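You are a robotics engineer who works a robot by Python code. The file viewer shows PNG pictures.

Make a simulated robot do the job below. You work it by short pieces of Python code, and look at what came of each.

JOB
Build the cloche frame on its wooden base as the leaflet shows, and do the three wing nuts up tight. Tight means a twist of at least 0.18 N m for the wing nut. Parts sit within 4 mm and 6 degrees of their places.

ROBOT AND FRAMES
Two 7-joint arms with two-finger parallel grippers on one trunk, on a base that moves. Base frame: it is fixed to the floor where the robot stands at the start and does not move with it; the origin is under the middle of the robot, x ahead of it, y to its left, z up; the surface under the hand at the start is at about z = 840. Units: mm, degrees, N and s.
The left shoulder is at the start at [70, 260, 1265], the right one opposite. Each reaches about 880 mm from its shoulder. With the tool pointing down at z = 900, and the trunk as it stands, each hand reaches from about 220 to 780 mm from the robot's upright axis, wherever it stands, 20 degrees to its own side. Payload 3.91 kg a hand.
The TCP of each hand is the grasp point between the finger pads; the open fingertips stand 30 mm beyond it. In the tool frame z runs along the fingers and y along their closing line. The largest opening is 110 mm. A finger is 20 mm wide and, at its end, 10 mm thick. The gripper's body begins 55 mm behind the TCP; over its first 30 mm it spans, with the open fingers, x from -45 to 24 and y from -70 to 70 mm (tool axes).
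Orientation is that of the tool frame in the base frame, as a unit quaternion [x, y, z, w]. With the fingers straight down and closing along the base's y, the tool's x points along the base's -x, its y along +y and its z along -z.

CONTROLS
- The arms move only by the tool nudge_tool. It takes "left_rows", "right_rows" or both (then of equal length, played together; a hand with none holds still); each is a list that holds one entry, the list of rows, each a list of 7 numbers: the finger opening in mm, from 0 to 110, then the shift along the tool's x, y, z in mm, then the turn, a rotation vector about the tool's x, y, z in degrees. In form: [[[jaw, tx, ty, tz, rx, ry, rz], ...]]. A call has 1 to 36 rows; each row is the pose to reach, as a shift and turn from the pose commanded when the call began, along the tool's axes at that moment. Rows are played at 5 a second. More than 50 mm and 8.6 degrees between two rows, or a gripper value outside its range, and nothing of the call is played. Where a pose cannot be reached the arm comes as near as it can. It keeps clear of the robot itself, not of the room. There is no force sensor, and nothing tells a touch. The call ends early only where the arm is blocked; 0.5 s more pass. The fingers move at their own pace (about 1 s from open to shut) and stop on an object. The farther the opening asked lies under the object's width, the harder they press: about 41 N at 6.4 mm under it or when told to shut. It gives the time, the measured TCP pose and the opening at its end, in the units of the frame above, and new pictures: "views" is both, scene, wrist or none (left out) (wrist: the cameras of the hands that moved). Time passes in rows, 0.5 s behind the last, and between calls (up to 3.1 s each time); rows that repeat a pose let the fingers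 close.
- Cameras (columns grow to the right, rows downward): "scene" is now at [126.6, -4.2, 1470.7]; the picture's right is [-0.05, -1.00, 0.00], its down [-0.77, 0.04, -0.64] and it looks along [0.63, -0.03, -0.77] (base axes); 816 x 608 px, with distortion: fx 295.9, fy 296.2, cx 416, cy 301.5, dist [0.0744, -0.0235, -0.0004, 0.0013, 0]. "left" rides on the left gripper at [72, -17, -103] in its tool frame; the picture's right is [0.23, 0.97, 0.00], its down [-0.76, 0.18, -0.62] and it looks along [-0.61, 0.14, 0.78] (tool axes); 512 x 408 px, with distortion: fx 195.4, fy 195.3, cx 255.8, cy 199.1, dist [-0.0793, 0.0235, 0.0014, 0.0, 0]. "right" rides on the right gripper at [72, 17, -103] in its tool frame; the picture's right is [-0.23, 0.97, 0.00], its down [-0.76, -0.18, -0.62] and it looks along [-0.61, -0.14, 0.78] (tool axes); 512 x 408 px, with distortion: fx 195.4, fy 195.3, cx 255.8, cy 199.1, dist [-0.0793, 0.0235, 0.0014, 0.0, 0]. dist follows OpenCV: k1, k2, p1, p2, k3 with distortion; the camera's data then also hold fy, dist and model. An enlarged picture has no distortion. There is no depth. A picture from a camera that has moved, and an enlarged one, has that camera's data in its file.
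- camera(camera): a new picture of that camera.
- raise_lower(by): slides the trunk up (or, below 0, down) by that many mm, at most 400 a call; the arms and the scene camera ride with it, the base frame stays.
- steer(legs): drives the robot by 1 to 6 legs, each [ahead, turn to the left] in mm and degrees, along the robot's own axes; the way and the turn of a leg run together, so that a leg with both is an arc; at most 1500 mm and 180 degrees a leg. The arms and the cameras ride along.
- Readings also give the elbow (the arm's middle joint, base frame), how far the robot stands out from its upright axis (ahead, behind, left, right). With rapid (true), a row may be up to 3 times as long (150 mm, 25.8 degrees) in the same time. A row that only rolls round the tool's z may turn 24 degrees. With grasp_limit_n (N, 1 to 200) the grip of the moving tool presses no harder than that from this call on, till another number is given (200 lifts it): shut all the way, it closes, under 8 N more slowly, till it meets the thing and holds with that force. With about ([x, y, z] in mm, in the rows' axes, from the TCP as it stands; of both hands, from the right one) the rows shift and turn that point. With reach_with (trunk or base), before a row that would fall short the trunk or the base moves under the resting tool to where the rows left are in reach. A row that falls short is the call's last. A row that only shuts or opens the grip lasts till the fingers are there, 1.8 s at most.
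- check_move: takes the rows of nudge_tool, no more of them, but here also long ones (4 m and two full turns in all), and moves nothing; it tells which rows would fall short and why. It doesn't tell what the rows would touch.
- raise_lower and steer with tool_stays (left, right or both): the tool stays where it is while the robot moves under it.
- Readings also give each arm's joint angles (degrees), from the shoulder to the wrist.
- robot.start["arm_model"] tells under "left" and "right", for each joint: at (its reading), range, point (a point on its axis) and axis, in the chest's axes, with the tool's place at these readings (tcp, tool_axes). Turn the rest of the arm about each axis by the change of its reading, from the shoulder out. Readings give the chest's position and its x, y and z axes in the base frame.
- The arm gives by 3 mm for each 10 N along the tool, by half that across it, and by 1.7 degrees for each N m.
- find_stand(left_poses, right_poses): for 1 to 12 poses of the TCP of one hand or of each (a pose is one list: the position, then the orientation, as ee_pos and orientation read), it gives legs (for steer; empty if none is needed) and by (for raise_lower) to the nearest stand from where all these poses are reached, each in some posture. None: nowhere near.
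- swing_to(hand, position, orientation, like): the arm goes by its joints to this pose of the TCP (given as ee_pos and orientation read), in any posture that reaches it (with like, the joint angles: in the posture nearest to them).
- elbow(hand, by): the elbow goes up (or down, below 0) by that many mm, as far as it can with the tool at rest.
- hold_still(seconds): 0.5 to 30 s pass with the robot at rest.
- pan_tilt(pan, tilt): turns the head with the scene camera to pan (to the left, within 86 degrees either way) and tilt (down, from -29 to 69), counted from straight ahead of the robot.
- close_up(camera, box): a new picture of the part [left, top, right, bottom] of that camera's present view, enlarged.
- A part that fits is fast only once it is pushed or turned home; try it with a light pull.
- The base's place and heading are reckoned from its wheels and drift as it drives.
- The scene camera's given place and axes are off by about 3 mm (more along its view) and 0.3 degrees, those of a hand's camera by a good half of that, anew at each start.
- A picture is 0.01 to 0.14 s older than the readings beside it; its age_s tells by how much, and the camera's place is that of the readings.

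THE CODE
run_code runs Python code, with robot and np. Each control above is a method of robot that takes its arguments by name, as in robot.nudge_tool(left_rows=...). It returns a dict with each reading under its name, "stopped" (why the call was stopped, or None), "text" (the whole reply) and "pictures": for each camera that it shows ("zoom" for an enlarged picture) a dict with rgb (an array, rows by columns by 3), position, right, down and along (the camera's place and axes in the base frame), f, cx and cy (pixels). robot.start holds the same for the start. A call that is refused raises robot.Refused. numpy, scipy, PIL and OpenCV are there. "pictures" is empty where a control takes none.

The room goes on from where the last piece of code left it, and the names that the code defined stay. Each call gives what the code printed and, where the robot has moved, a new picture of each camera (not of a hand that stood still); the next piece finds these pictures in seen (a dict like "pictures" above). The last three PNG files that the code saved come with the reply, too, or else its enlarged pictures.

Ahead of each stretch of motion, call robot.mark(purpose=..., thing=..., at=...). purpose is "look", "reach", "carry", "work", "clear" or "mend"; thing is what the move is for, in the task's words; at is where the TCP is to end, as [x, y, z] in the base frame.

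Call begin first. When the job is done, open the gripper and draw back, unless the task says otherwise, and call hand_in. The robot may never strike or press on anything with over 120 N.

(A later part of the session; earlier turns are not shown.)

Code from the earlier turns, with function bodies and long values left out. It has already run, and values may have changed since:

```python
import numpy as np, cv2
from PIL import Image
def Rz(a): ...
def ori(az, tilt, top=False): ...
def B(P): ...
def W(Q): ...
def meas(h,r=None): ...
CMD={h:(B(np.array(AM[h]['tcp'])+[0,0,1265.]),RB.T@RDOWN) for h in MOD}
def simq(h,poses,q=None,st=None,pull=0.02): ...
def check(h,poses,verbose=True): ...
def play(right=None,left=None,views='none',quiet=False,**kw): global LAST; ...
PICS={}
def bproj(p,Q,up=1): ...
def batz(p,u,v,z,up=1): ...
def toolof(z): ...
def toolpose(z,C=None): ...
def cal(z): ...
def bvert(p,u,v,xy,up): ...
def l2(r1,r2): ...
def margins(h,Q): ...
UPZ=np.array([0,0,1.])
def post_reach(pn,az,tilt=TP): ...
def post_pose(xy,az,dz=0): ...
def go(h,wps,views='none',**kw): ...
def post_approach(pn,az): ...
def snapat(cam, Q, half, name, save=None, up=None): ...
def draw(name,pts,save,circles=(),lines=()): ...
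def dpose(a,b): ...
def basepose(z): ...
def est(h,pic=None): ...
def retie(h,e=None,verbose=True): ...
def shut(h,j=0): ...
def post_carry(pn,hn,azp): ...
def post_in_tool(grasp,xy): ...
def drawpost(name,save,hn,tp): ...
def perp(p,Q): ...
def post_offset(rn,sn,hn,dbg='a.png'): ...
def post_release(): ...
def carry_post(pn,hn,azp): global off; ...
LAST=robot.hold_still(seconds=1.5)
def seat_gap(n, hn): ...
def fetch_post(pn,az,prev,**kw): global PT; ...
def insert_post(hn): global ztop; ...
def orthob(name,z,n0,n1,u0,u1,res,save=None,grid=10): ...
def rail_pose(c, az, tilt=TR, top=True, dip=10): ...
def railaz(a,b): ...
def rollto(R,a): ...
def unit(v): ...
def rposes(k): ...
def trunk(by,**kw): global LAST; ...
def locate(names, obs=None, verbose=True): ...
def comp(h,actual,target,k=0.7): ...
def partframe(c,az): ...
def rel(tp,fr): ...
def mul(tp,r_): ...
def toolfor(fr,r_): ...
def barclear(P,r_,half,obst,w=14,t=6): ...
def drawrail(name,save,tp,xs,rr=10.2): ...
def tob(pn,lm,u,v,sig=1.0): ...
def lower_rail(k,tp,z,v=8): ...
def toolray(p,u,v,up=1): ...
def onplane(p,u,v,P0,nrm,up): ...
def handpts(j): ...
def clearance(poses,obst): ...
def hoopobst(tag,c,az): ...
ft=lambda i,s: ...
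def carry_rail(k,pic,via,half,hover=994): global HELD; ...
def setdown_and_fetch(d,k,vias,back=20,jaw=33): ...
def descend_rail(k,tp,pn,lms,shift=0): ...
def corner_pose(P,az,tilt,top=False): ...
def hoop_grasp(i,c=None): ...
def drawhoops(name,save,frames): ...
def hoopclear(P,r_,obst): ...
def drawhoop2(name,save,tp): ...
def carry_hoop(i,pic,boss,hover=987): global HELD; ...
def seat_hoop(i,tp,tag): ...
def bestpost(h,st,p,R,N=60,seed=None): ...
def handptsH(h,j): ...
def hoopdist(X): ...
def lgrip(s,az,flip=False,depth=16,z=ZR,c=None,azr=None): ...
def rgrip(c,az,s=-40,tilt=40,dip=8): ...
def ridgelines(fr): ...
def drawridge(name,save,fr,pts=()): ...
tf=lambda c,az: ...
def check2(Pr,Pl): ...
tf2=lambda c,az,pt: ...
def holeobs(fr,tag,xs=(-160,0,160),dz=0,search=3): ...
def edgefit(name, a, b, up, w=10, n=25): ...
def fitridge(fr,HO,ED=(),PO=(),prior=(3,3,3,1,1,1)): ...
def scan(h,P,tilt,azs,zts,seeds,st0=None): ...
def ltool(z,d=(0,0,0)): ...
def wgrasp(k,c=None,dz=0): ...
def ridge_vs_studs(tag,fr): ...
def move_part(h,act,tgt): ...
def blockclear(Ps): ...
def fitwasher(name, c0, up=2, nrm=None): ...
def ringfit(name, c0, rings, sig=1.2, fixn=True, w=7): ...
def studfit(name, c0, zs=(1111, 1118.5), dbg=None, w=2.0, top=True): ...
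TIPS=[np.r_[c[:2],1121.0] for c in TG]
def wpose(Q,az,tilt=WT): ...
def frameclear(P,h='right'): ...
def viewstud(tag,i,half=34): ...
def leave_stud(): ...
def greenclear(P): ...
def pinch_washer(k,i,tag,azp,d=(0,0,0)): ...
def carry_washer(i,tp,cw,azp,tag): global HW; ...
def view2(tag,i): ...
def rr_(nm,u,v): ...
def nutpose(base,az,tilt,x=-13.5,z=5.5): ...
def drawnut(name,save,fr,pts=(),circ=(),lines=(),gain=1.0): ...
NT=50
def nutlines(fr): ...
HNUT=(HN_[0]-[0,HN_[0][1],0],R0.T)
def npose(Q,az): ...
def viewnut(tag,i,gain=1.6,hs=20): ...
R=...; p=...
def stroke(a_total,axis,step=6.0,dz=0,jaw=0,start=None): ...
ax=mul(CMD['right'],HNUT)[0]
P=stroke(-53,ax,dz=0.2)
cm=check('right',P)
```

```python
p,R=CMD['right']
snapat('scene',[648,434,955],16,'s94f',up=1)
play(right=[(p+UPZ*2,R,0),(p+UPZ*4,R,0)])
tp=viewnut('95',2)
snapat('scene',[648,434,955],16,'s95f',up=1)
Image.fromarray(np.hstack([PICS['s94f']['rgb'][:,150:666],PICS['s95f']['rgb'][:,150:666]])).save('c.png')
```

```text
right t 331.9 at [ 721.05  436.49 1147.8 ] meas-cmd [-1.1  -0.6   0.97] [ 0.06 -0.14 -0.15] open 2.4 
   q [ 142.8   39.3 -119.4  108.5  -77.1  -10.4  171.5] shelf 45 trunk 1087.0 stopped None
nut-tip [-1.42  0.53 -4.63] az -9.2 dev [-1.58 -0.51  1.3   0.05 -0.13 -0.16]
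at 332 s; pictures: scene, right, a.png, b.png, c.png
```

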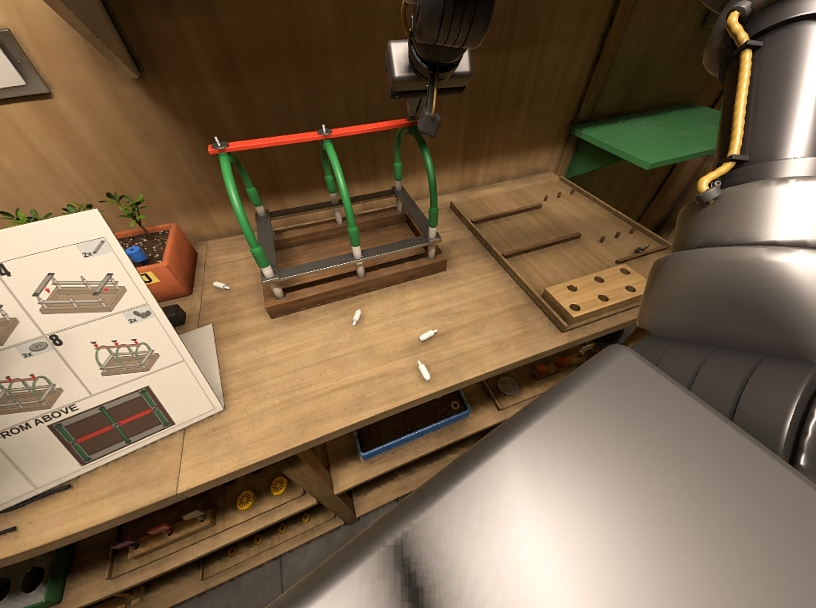

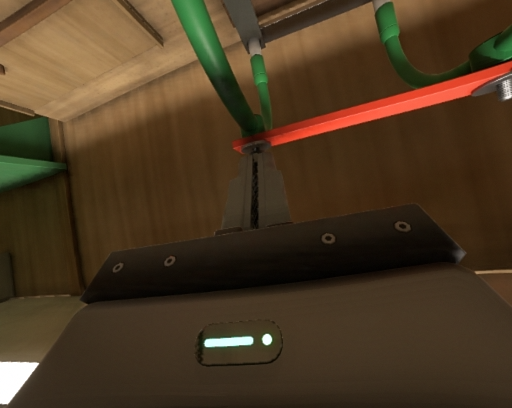

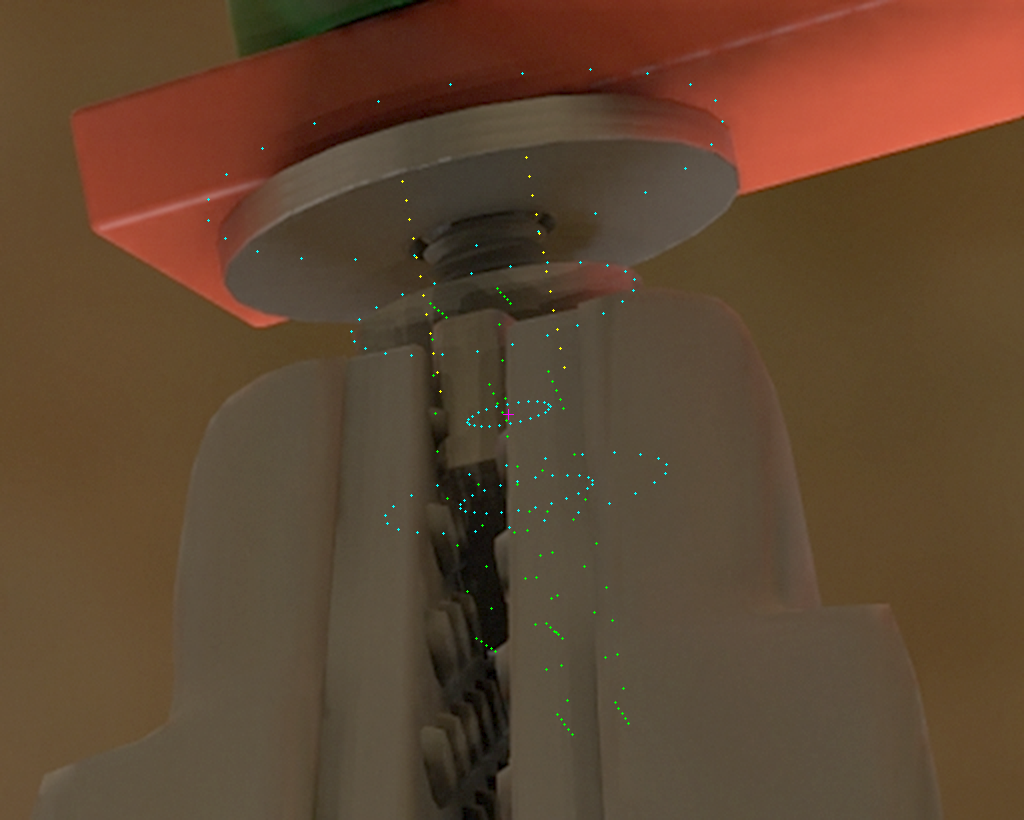

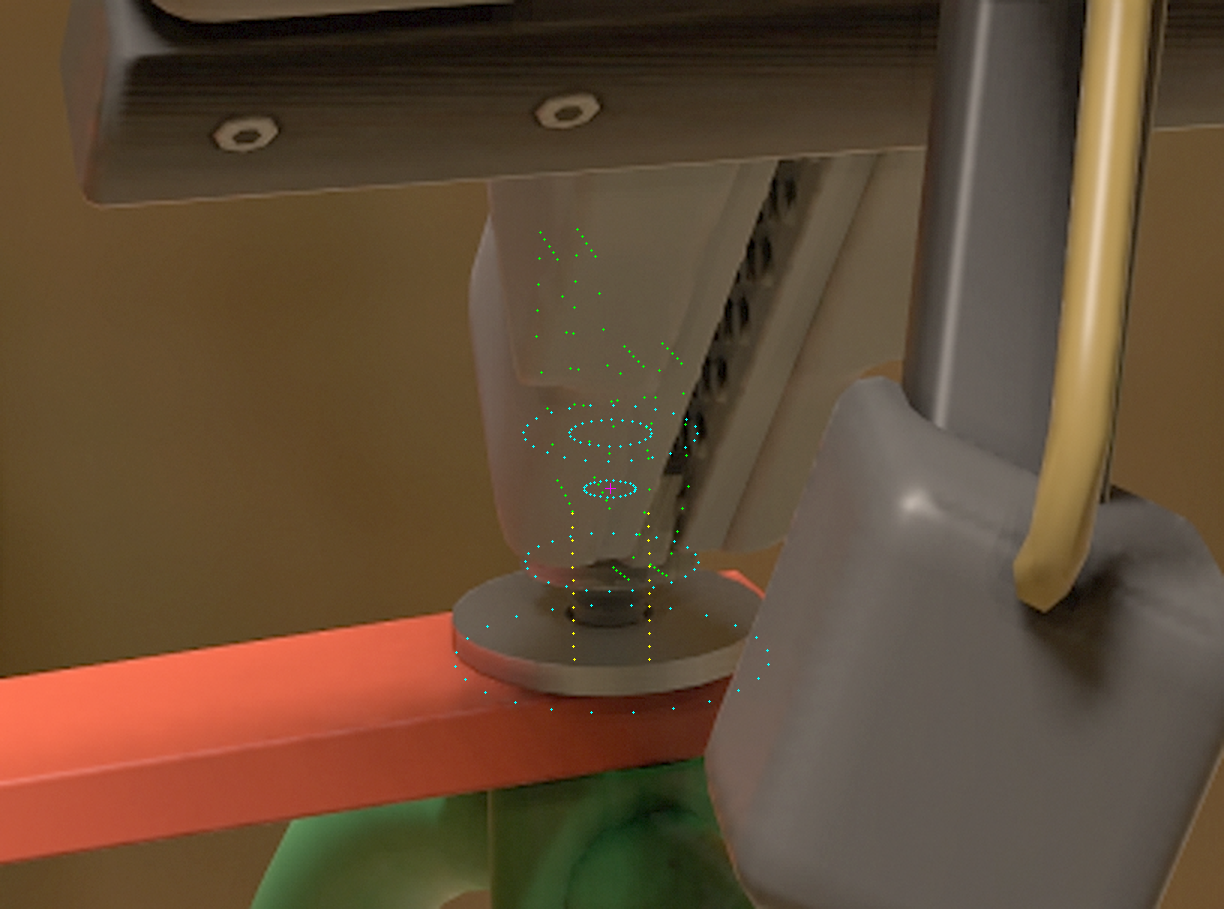

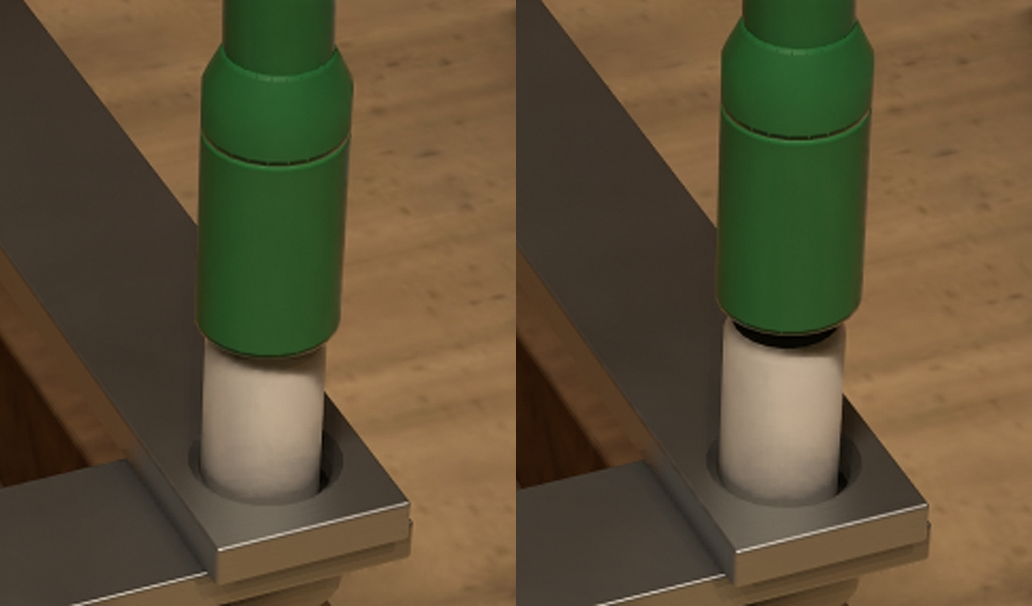

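```python
JS=44
def fingerpose(F,az,j=JS,tilt=NT): R=ori(az,tilt); return np.array(F,float)-R@np.array([10,-(j/2+5),30]),R
def spinpath(axis,ph0,turn,z0,z1,az0,az1=None,R_=14.3,step=20,dev=(0,0,0)):
    n=int(np.ceil(turn/step)); az1=az0 if az1 is None else az1; out=[]
    for k in range(1,n+1):
        s=k/n; ph=np.radians(ph0-turn*s); t=min(1,k/10); t=3*t*t-2*t**3
        out.append((*fingerpose(np.r_[axis[:2]+R_*np.array([np.cos(ph),np.sin(ph)]),z0+(z1-z0)*s]-dev,az0+(az1-az0)*t),JS))
    return out
p,R=CMD['right']; p1=p-UPZ*3.3
play(right=[(p-UPZ*2,R,0),(p1,R,0),(p1,R,10)])
z=snapat('right',TIPS[2]-UPZ*3,36,'r96'); tp=toolpose(z); DEV=dpose(tp,CMD['right'])[:3]; print(DEV)
drawnut('r96','a.png',partframe(np.r_[TIPS[2][:2],1113.3],-9),[],[(np.r_[TIPS[2][:2],1109.1],12.5)],gain=1.6)
DEV=np.array([-1.2,-0.3,0.7]); ZN=1113.3
ph=np.radians(205); F0=np.r_[TIPS[2][:2]+15.5*np.array([np.cos(ph),np.sin(ph)]),ZN+10.8]-DEV
pa,Ra=fingerpose(F0,-8)
P=[(p1+(pa-p1)*s,Ra if s>.5 else R,JS) for s in(0.15,0.55,1)]+spinpath(TIPS[2],205,360,ZN+10.8,ZN+10,-8,18,dev=DEV)
Q,E,S=simq('right',P); print(len(P),E.max().round(1),margins('right',Q).round(),S.min().round(),frameclear(P)); cm=check('right',P)
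```

```text
right t 333.6 at [ 721.34  436.28 1144.3 ] meas-cmd [-0.8  -0.81  0.77] [ 0.01 -0.2  -0.32] open 10.3 
   q [ 142.4   39.5 -119.4  109.   -77.   -11.1  171.8] shelf 48 trunk 1087.0 stopped None
[-1.2  -0.6   1.31]
21 0.0 [ 30.  61.  31.  36.   4. 103.   1.] 32.0 [10, 12, 9, 10, 10, 8, 6, 6, 6, 7, 8, 10, 9, 8, 7, 7, 7, 7, 7, 8, 10]
right 21 rows | every row is in reach | sim err 0.0 shelf min 32 at 12 q [ 135.   54. -105.  108.  -68.   -4.  138.]
at 334 s; pictures: scene, right, a.png
```

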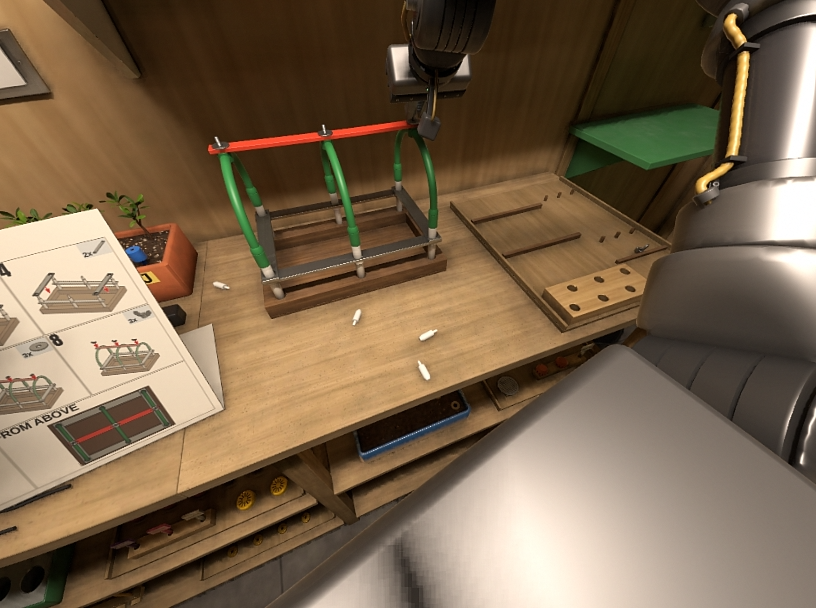

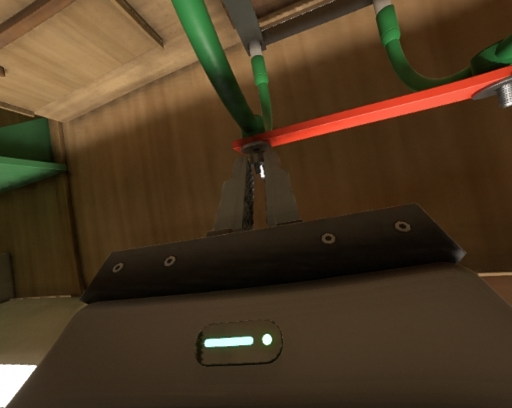

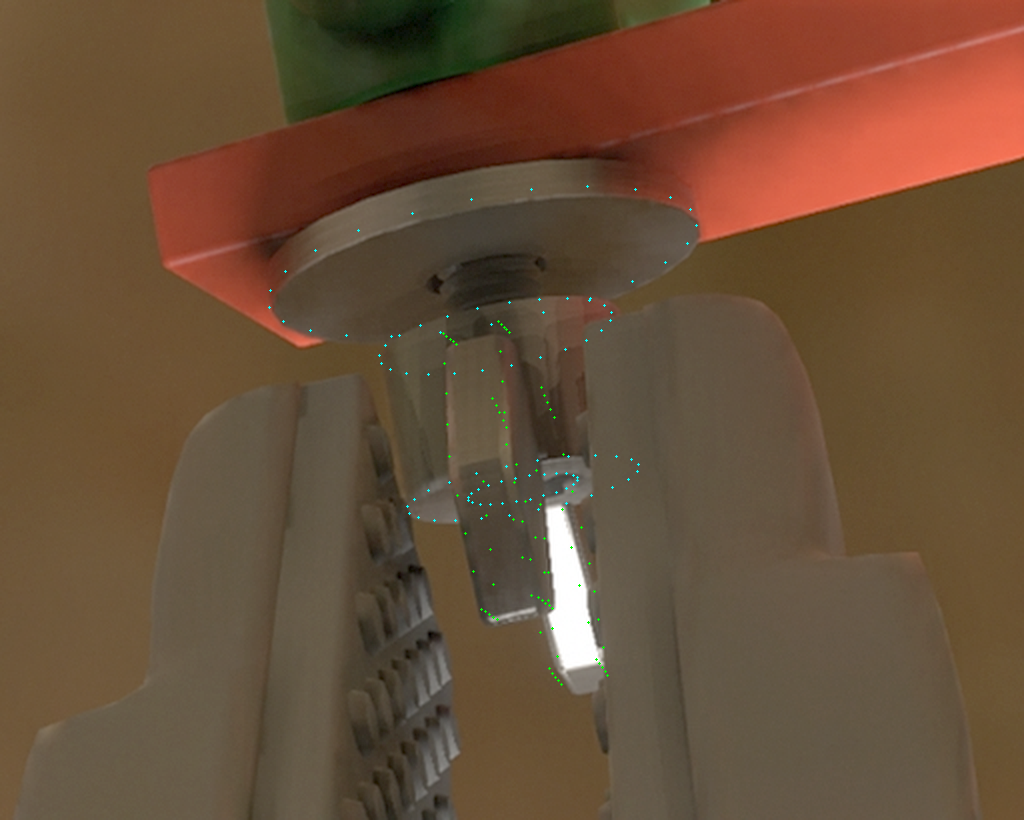

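```python
robot.mark(purpose='work',thing='wing nut',at=[float(x) for x in W(P[-1][0])])
PREST=P[10:]; play(right=P[:10])
def viewspin(tag,i,zn,azw,gain=1.6,hs=20):
    z=snapat('right',np.r_[TIPS[i][:2],zn+4],36,'r'+tag); tp=toolpose(z); F=tp[0]+tp[1]@[10,-(LAST['right_opening']/2+5),30]; d=F-np.r_[TIPS[i][:2],zn]
    print('finger r %.1f ph %.0f z %.1f'%(np.hypot(*d[:2]),np.degrees(np.arctan2(d[1],d[0])),d[2]),'dev',dpose(tp,CMD['right']).round(2))
    fr=partframe(np.r_[TIPS[i][:2],zn],azw); C=[(np.r_[TIPS[i][:2],1109.3],12.5)]
    drawnut('r'+tag,'a.png',fr,[],C,gain=gain); snapat('scene',TIPS[i],hs,'s'+tag); drawnut('s'+tag,'b.png',fr,[],C,gain=gain)
    return tp
tp=viewspin('97',2,1113.0,35)
```

```text
right t 336.0 at [ 737.39  465.77 1149.  ] meas-cmd [-0.48 -1.46 -1.03] [ 0.14  0.1  -0.02] open 43.9 
   q [ 140.    46.  -115.8  105.5  -63.3   -5.5  146.4] shelf 37 trunk 1087.0 stopped None
finger r 13.9 ph 64 z 10.0 dev [-1.05 -0.91  0.01  0.18  0.13  0.05]
at 337 s; pictures: scene, right, a.png, b.png
```

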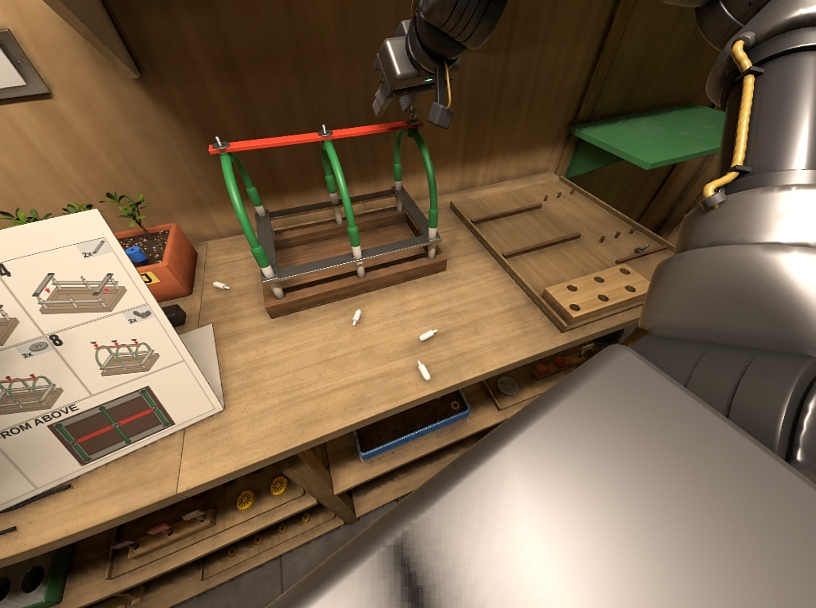

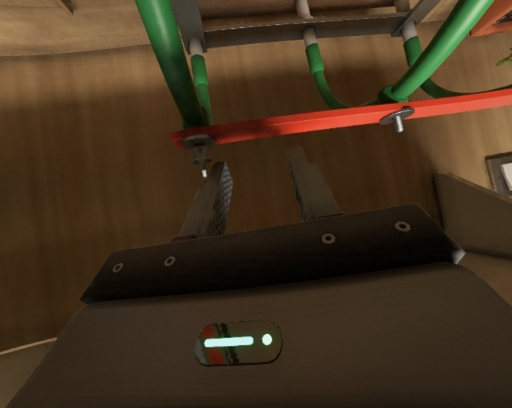

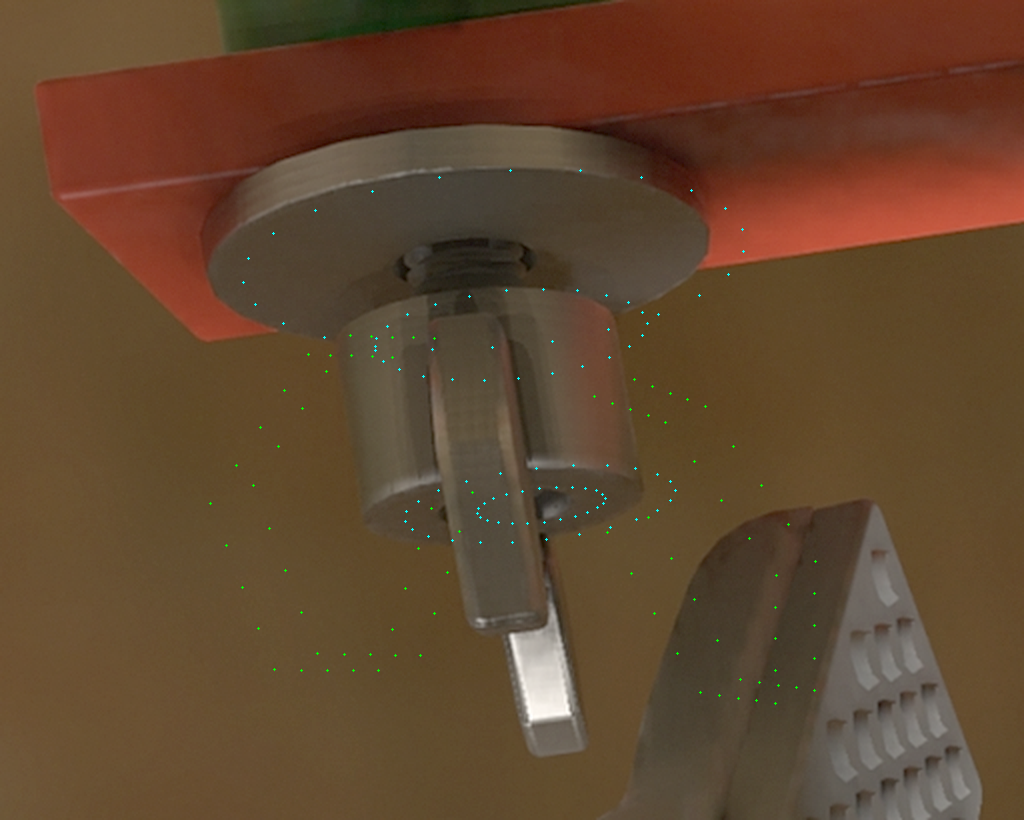

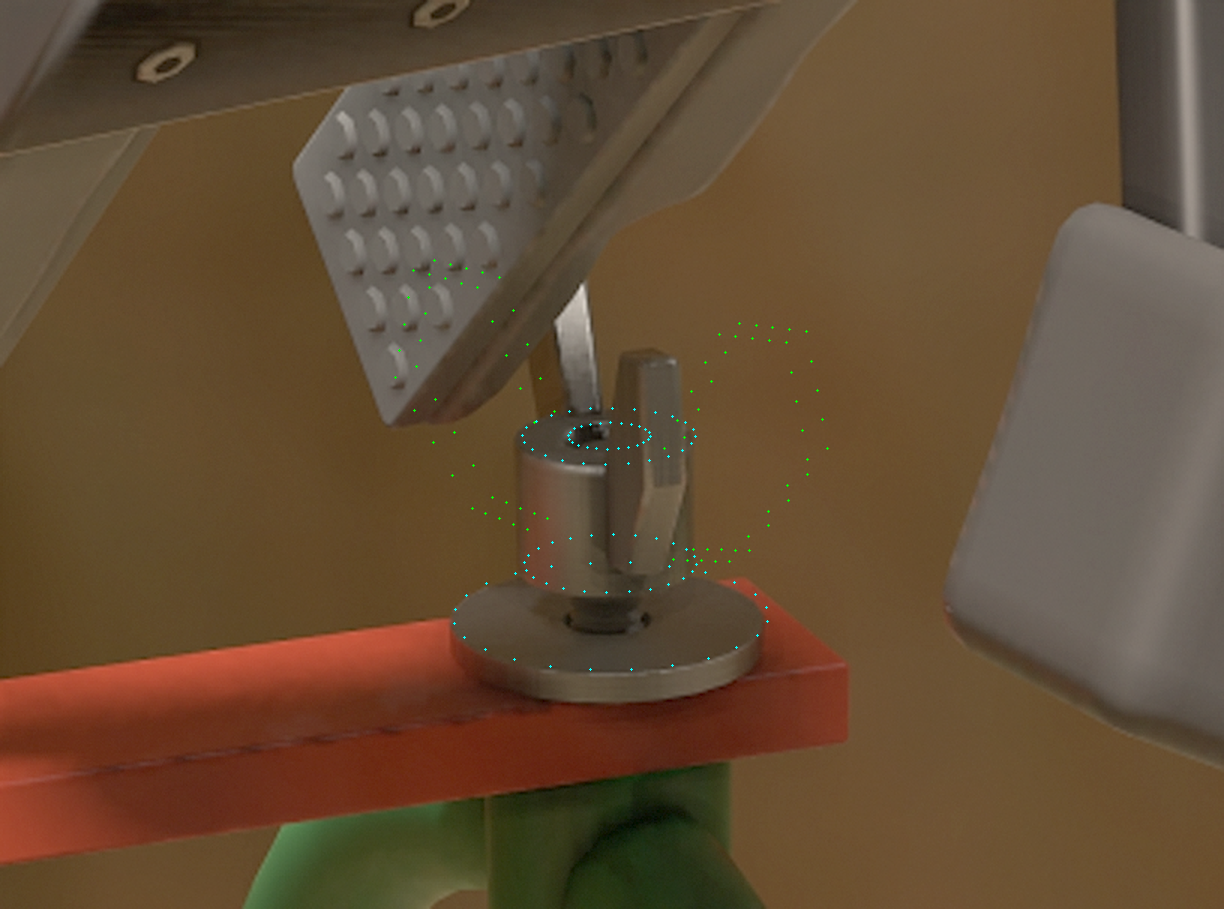

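```python
tp=toolpose(PICS['r97']); j=43.9
pts=[tp[0]+tp[1]@[x,-(j/2+0.8),30] for x in(10,-10)]
print('scene corners pred',bproj(cal('s97'),pts,1.5),'seen (390,427),(293,163)')
print('hand corner pred',bproj(cal('r97'),pts[0],2),'seen (873,500)')
print(dpose(meas('right'),tp),dpose(est('right'),tp),dpose(toolof(PICS['r97']),tp))
HUBR=[(6.8,0,(115,245)),(6.75,8.9,(-80,-25)),(6.75,8.9,(25,80))]
for nm,uvw,uvn in(('r96',(485,270),(497,338)),('r97',(462,262),(478,337))):
    z=cal(nm); w0=batz(z,*uvw,1109.3,2); cw,_,e=ringfit(nm,w0,[(12.5,-2,(115,245)),(12.5,0,(100,260)),(12.5,0,(-90,-45)),(12.5,0,(45,90))],w=5)
    n0=bvert(z,*uvn,cw[:2],2); print(nm,cw,e,n0-cw)
    drawnut(nm,'a.png' if nm=='r96' else 'b.png',partframe(n0,-9 if nm=='r96' else -15),[],[(cw,12.5),(cw,3.5)],gain=1.6)
```

```text
scene corners pred [[385.79 427.  ]
 [286.78 158.46]] seen (390,427),(293,163)
hand corner pred [[875.81 499.08]] seen (873,500)
[ 0.56 -0.55 -1.04 -0.04 -0.03 -0.07] [-0.26  0.11  0.33  0.   -0.03 -0.05] [ 0.52 -0.22 -0.66 -0.01  0.06  0.09]
r96 [ 752.89  431.26 1109.56] 0.3150819956596128 [-0.02 -0.07  3.73]
r97 [ 753.    429.39 1108.72] 0.3643022170284438 [-0.   -0.03  3.9 ]
at 337 s; pictures: a.png, b.png
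```

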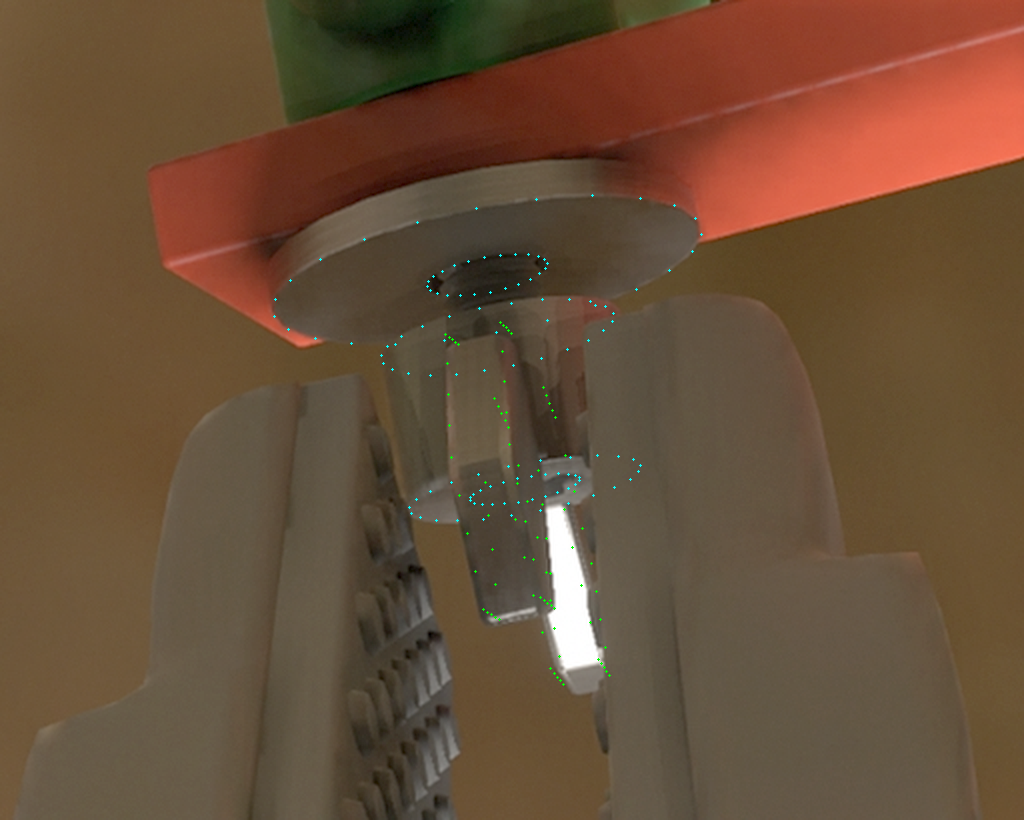

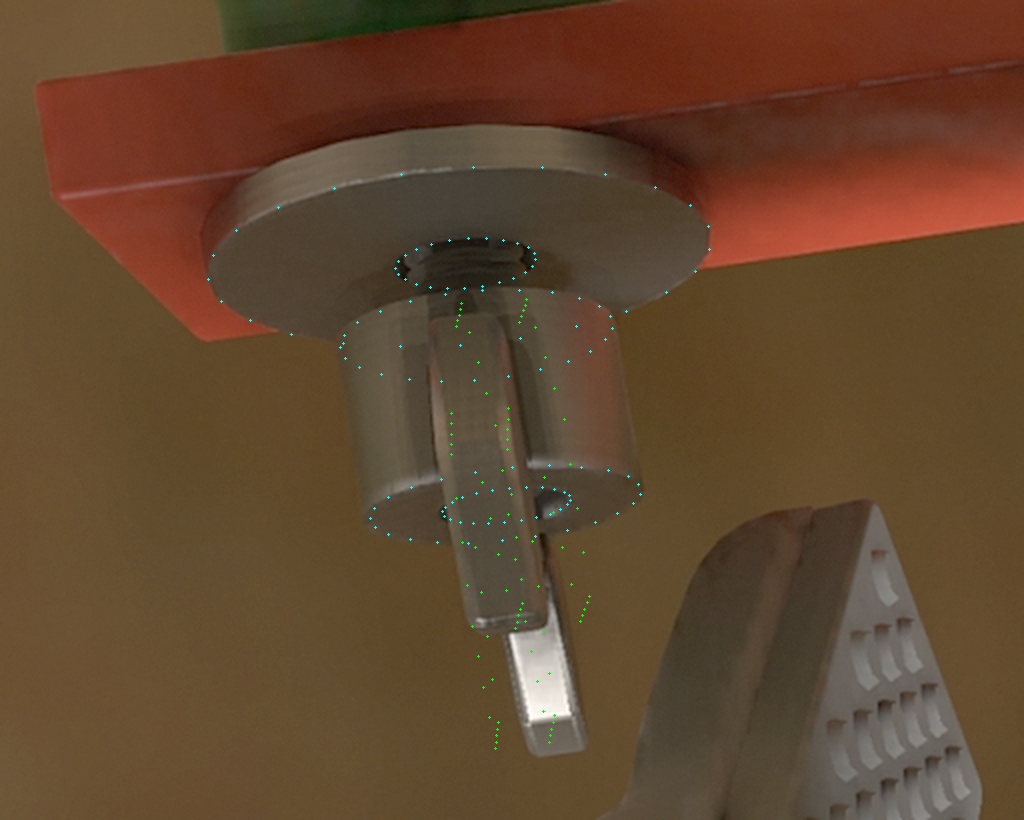

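```python
import inspect
tp=viewspin('98',2,1113.3,-9)
print(LAST['text'])
z=snapat('scene',np.array([755,590,1000.]),130,'s98w',save='c.png')
```

```text
finger r 13.9 ph 64 z 9.7 dev [-1.06 -0.91  0.05  0.17  0.12  0.04]
t: 336.0
left_ee_pos: [837.0, 759.6, 1113.0]
left_orientation: [0.402, 0.652, -0.34, 0.546]
left_opening: 20.2
left_joint angles: [90.1, 78.4, -70.5, 134.0, -24.5, 0.6, 103.9]
left_elbow: [608.7, 1191.3, 1097.4]
right_ee_pos: [856.5, 164.6, 1149.0]
right_orientation: [0.072, 0.904, -0.032, 0.421]
right_opening: 43.9
right_joint angles: [140.0, 46.0, -115.8, 105.5, -63.3, -5.5, 146.4]
right_elbow: [466.2, 59.1, 1290.8]
right joints allow a turn about the tool's z of: [20.0, -320.0]
trunk travel left (down, up): [-597.0, 343.0]
robot x, y, heading: [314.4, 613.6, -11.4]
stands out: [653.0, 284.0, 697.0, 592.0]
chest position: [312.5, 614.9, 1087.0]
chest axes: [[0.9799, -0.1995, -0.0001], [0.1995, 0.9799, -0.0002], [0.0001, 0.0002, 1.0]]
head pan, tilt: [-32.9, 48.0]
at 337 s; pictures: a.png, b.png, c.png
```

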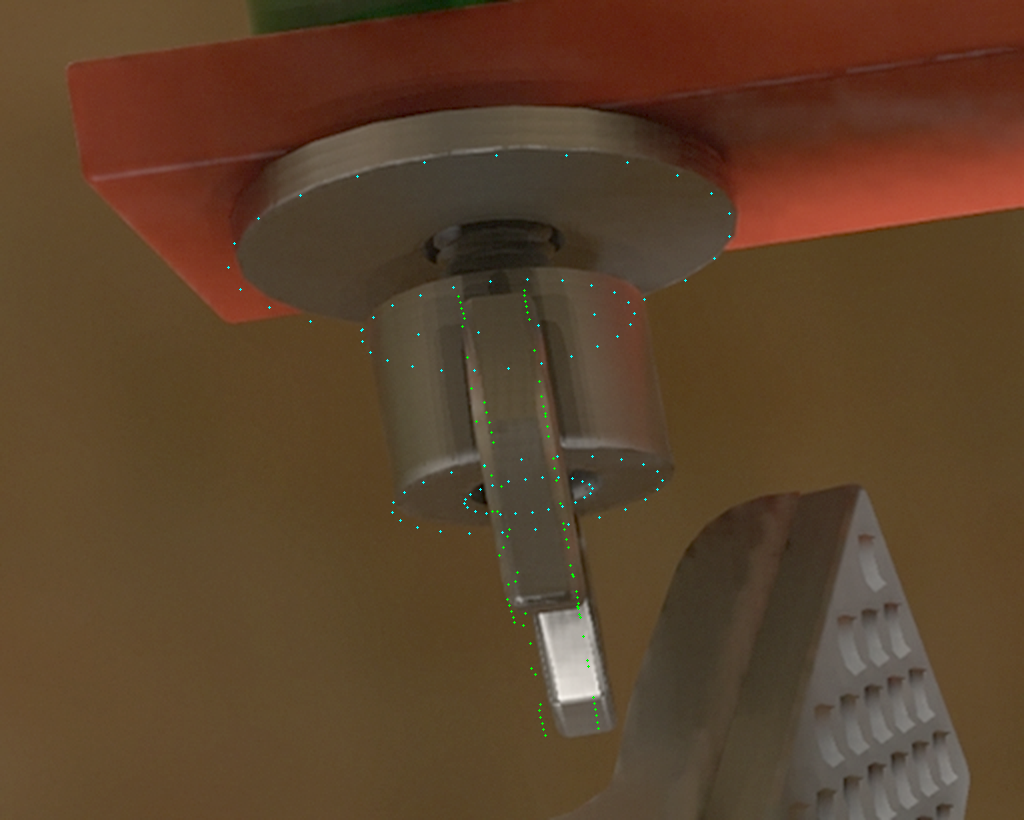

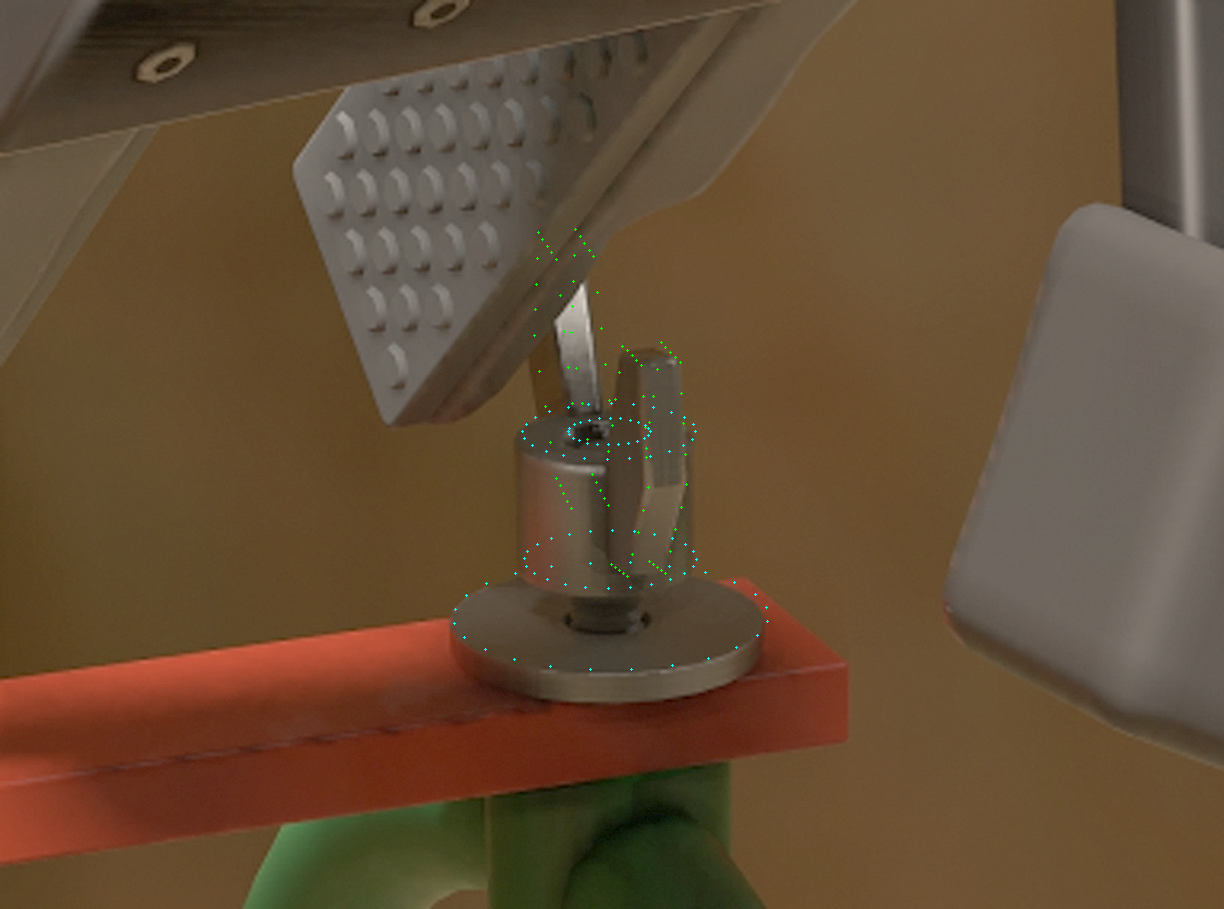

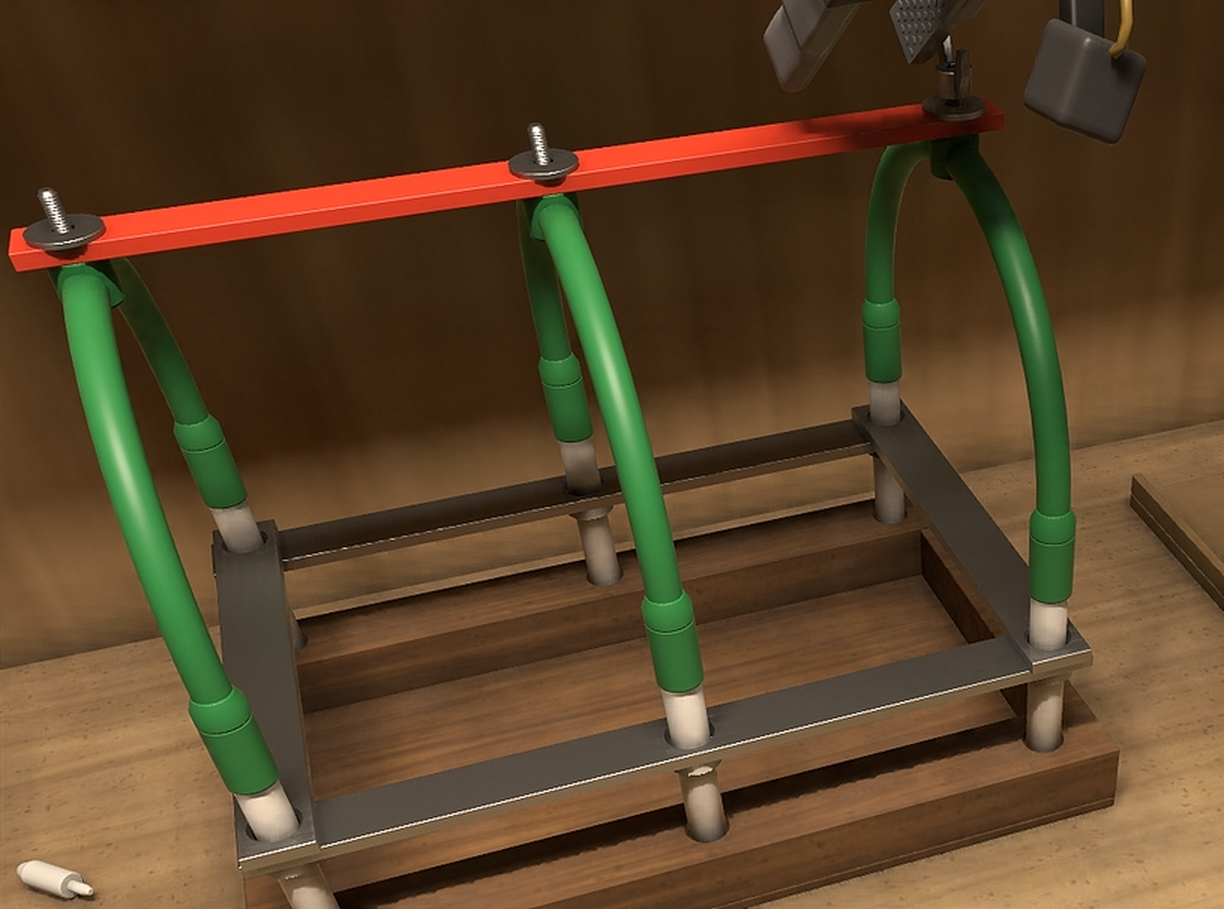

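```python
def vortho(name,i,res=0.06,w=16,z0=1100,z1=1135,gain=1.7,vdir=None):
    p=cal(name); c=TIPS[i]; v=unit(np.cross(UPZ,c-B(p['position']))) if vdir is None else vdir
    Z,S=np.meshgrid(np.arange(z1,z0,-res),np.arange(w,-w,-res),indexing='ij')
    X=np.r_[c[:2],0]+S.ravel()[:,None]*v+Z.ravel()[:,None]*UPZ
    uv=bproj(p,X).reshape(Z.shape+(2,)).astype(np.float32); im=cv2.remap(p['rgb'],uv[...,0],uv[...,1],cv2.INTER_CUBIC)
    im=(255*(im/255.)**(1/gain)).astype(np.uint8)
    for z in np.arange(np.ceil(z0),z1):
        y=int(round((z1-z)/res)); cv2.line(im,(0,y),(14 if z%5==0 else 6,y),(0,255,255),1)
        if z%5==0: cv2.putText(im,'%d'%z,(16,y+4),0,.4,(255,255,0))
    cv2.putText(im,name,(200,14),0,.5,(255,255,0))
    return im
Image.fromarray(np.hstack([vortho(k,2) for k in('s93','s95','s98')])).save('a.png')
Image.fromarray(np.hstack([vortho(k,2) for k in('r95','r96','r98')])).save('b.png')
```

```text
at 337 s; pictures: a.png, b.png
```

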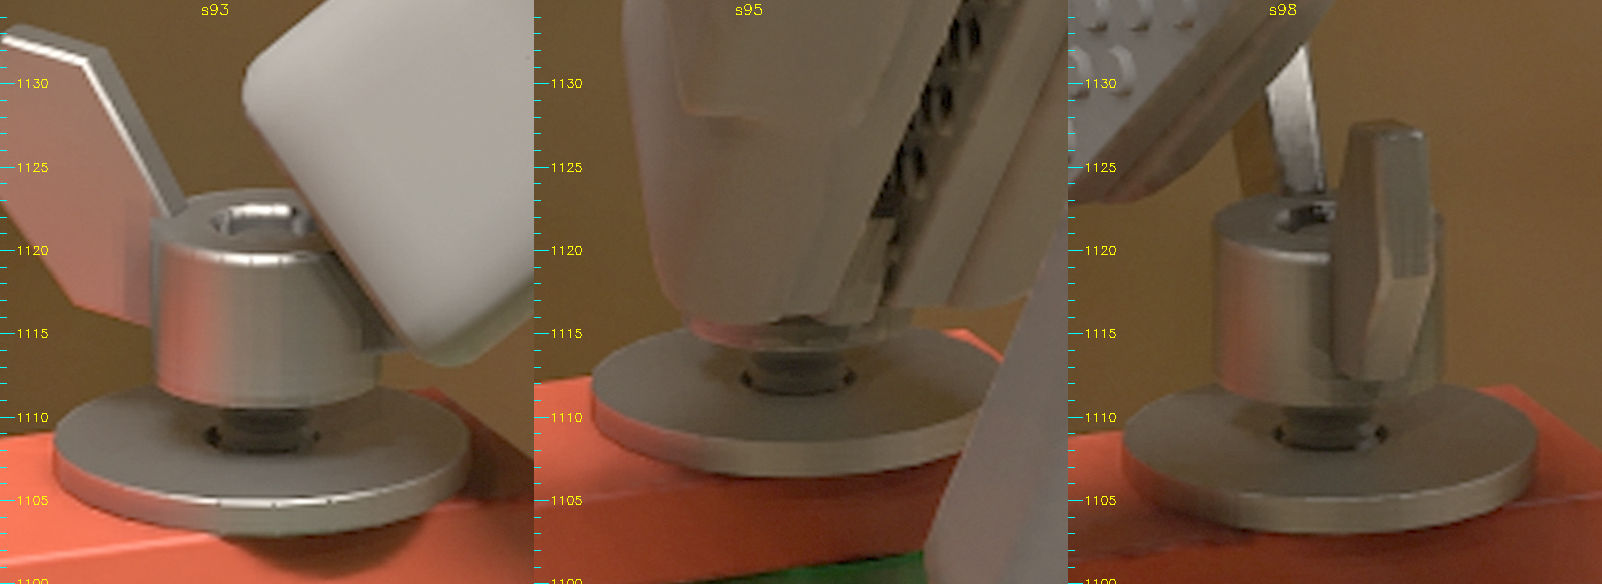

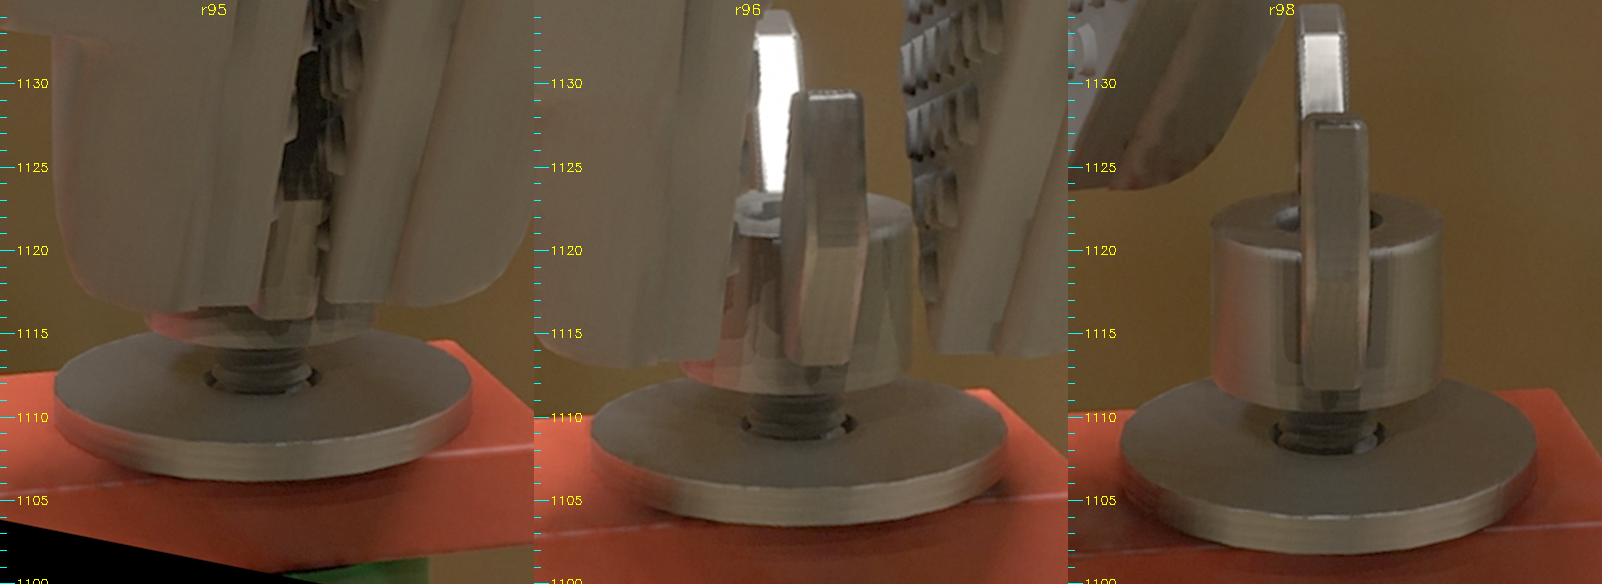

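```python
AX=np.r_[TIPS[2][:2],0]
P=spinpath(AX,64,56,1113.3+9.6,1113.3+8.8,11,R_=14.3,step=14,dev=np.array([-1.0,-0.5,0.1]))
print([ (p[0]).round(1) for p in P], CMD['right'][0])
Q,E,S=simq('right',P); print(E.max(),S.min())
robot.mark(purpose='work',thing='wing nut',at=[float(x) for x in W(P[-1][0])])
play(right=P)
tp=viewspin('99',2,1113.3,-30)
```

```text
[array([ 741.4,  466. , 1149.5]), array([ 743.8,  463.4, 1149.3]), array([ 745.4,  460.4, 1149.1]), array([ 746.4,  457. , 1148.9])] [ 737.88  467.23 1150.03]
3.68408971096231e-13 33.700698219668425
right t 338.1 at [ 744.7   456.17 1149.8 ] meas-cmd [-1.65 -0.81  0.86] [ 0.19  0.17 -0.13] open 43.9 
   q [ 140.4   46.  -117.6  104.   -62.6   -5.5  145.9] shelf 34 trunk 1086.6 stopped None
finger r 13.4 ph 10 z 9.5 dev [-1.87 -0.28  0.98  0.2   0.14 -0.08]
at 338 s; pictures: scene, right, a.png, b.png
```

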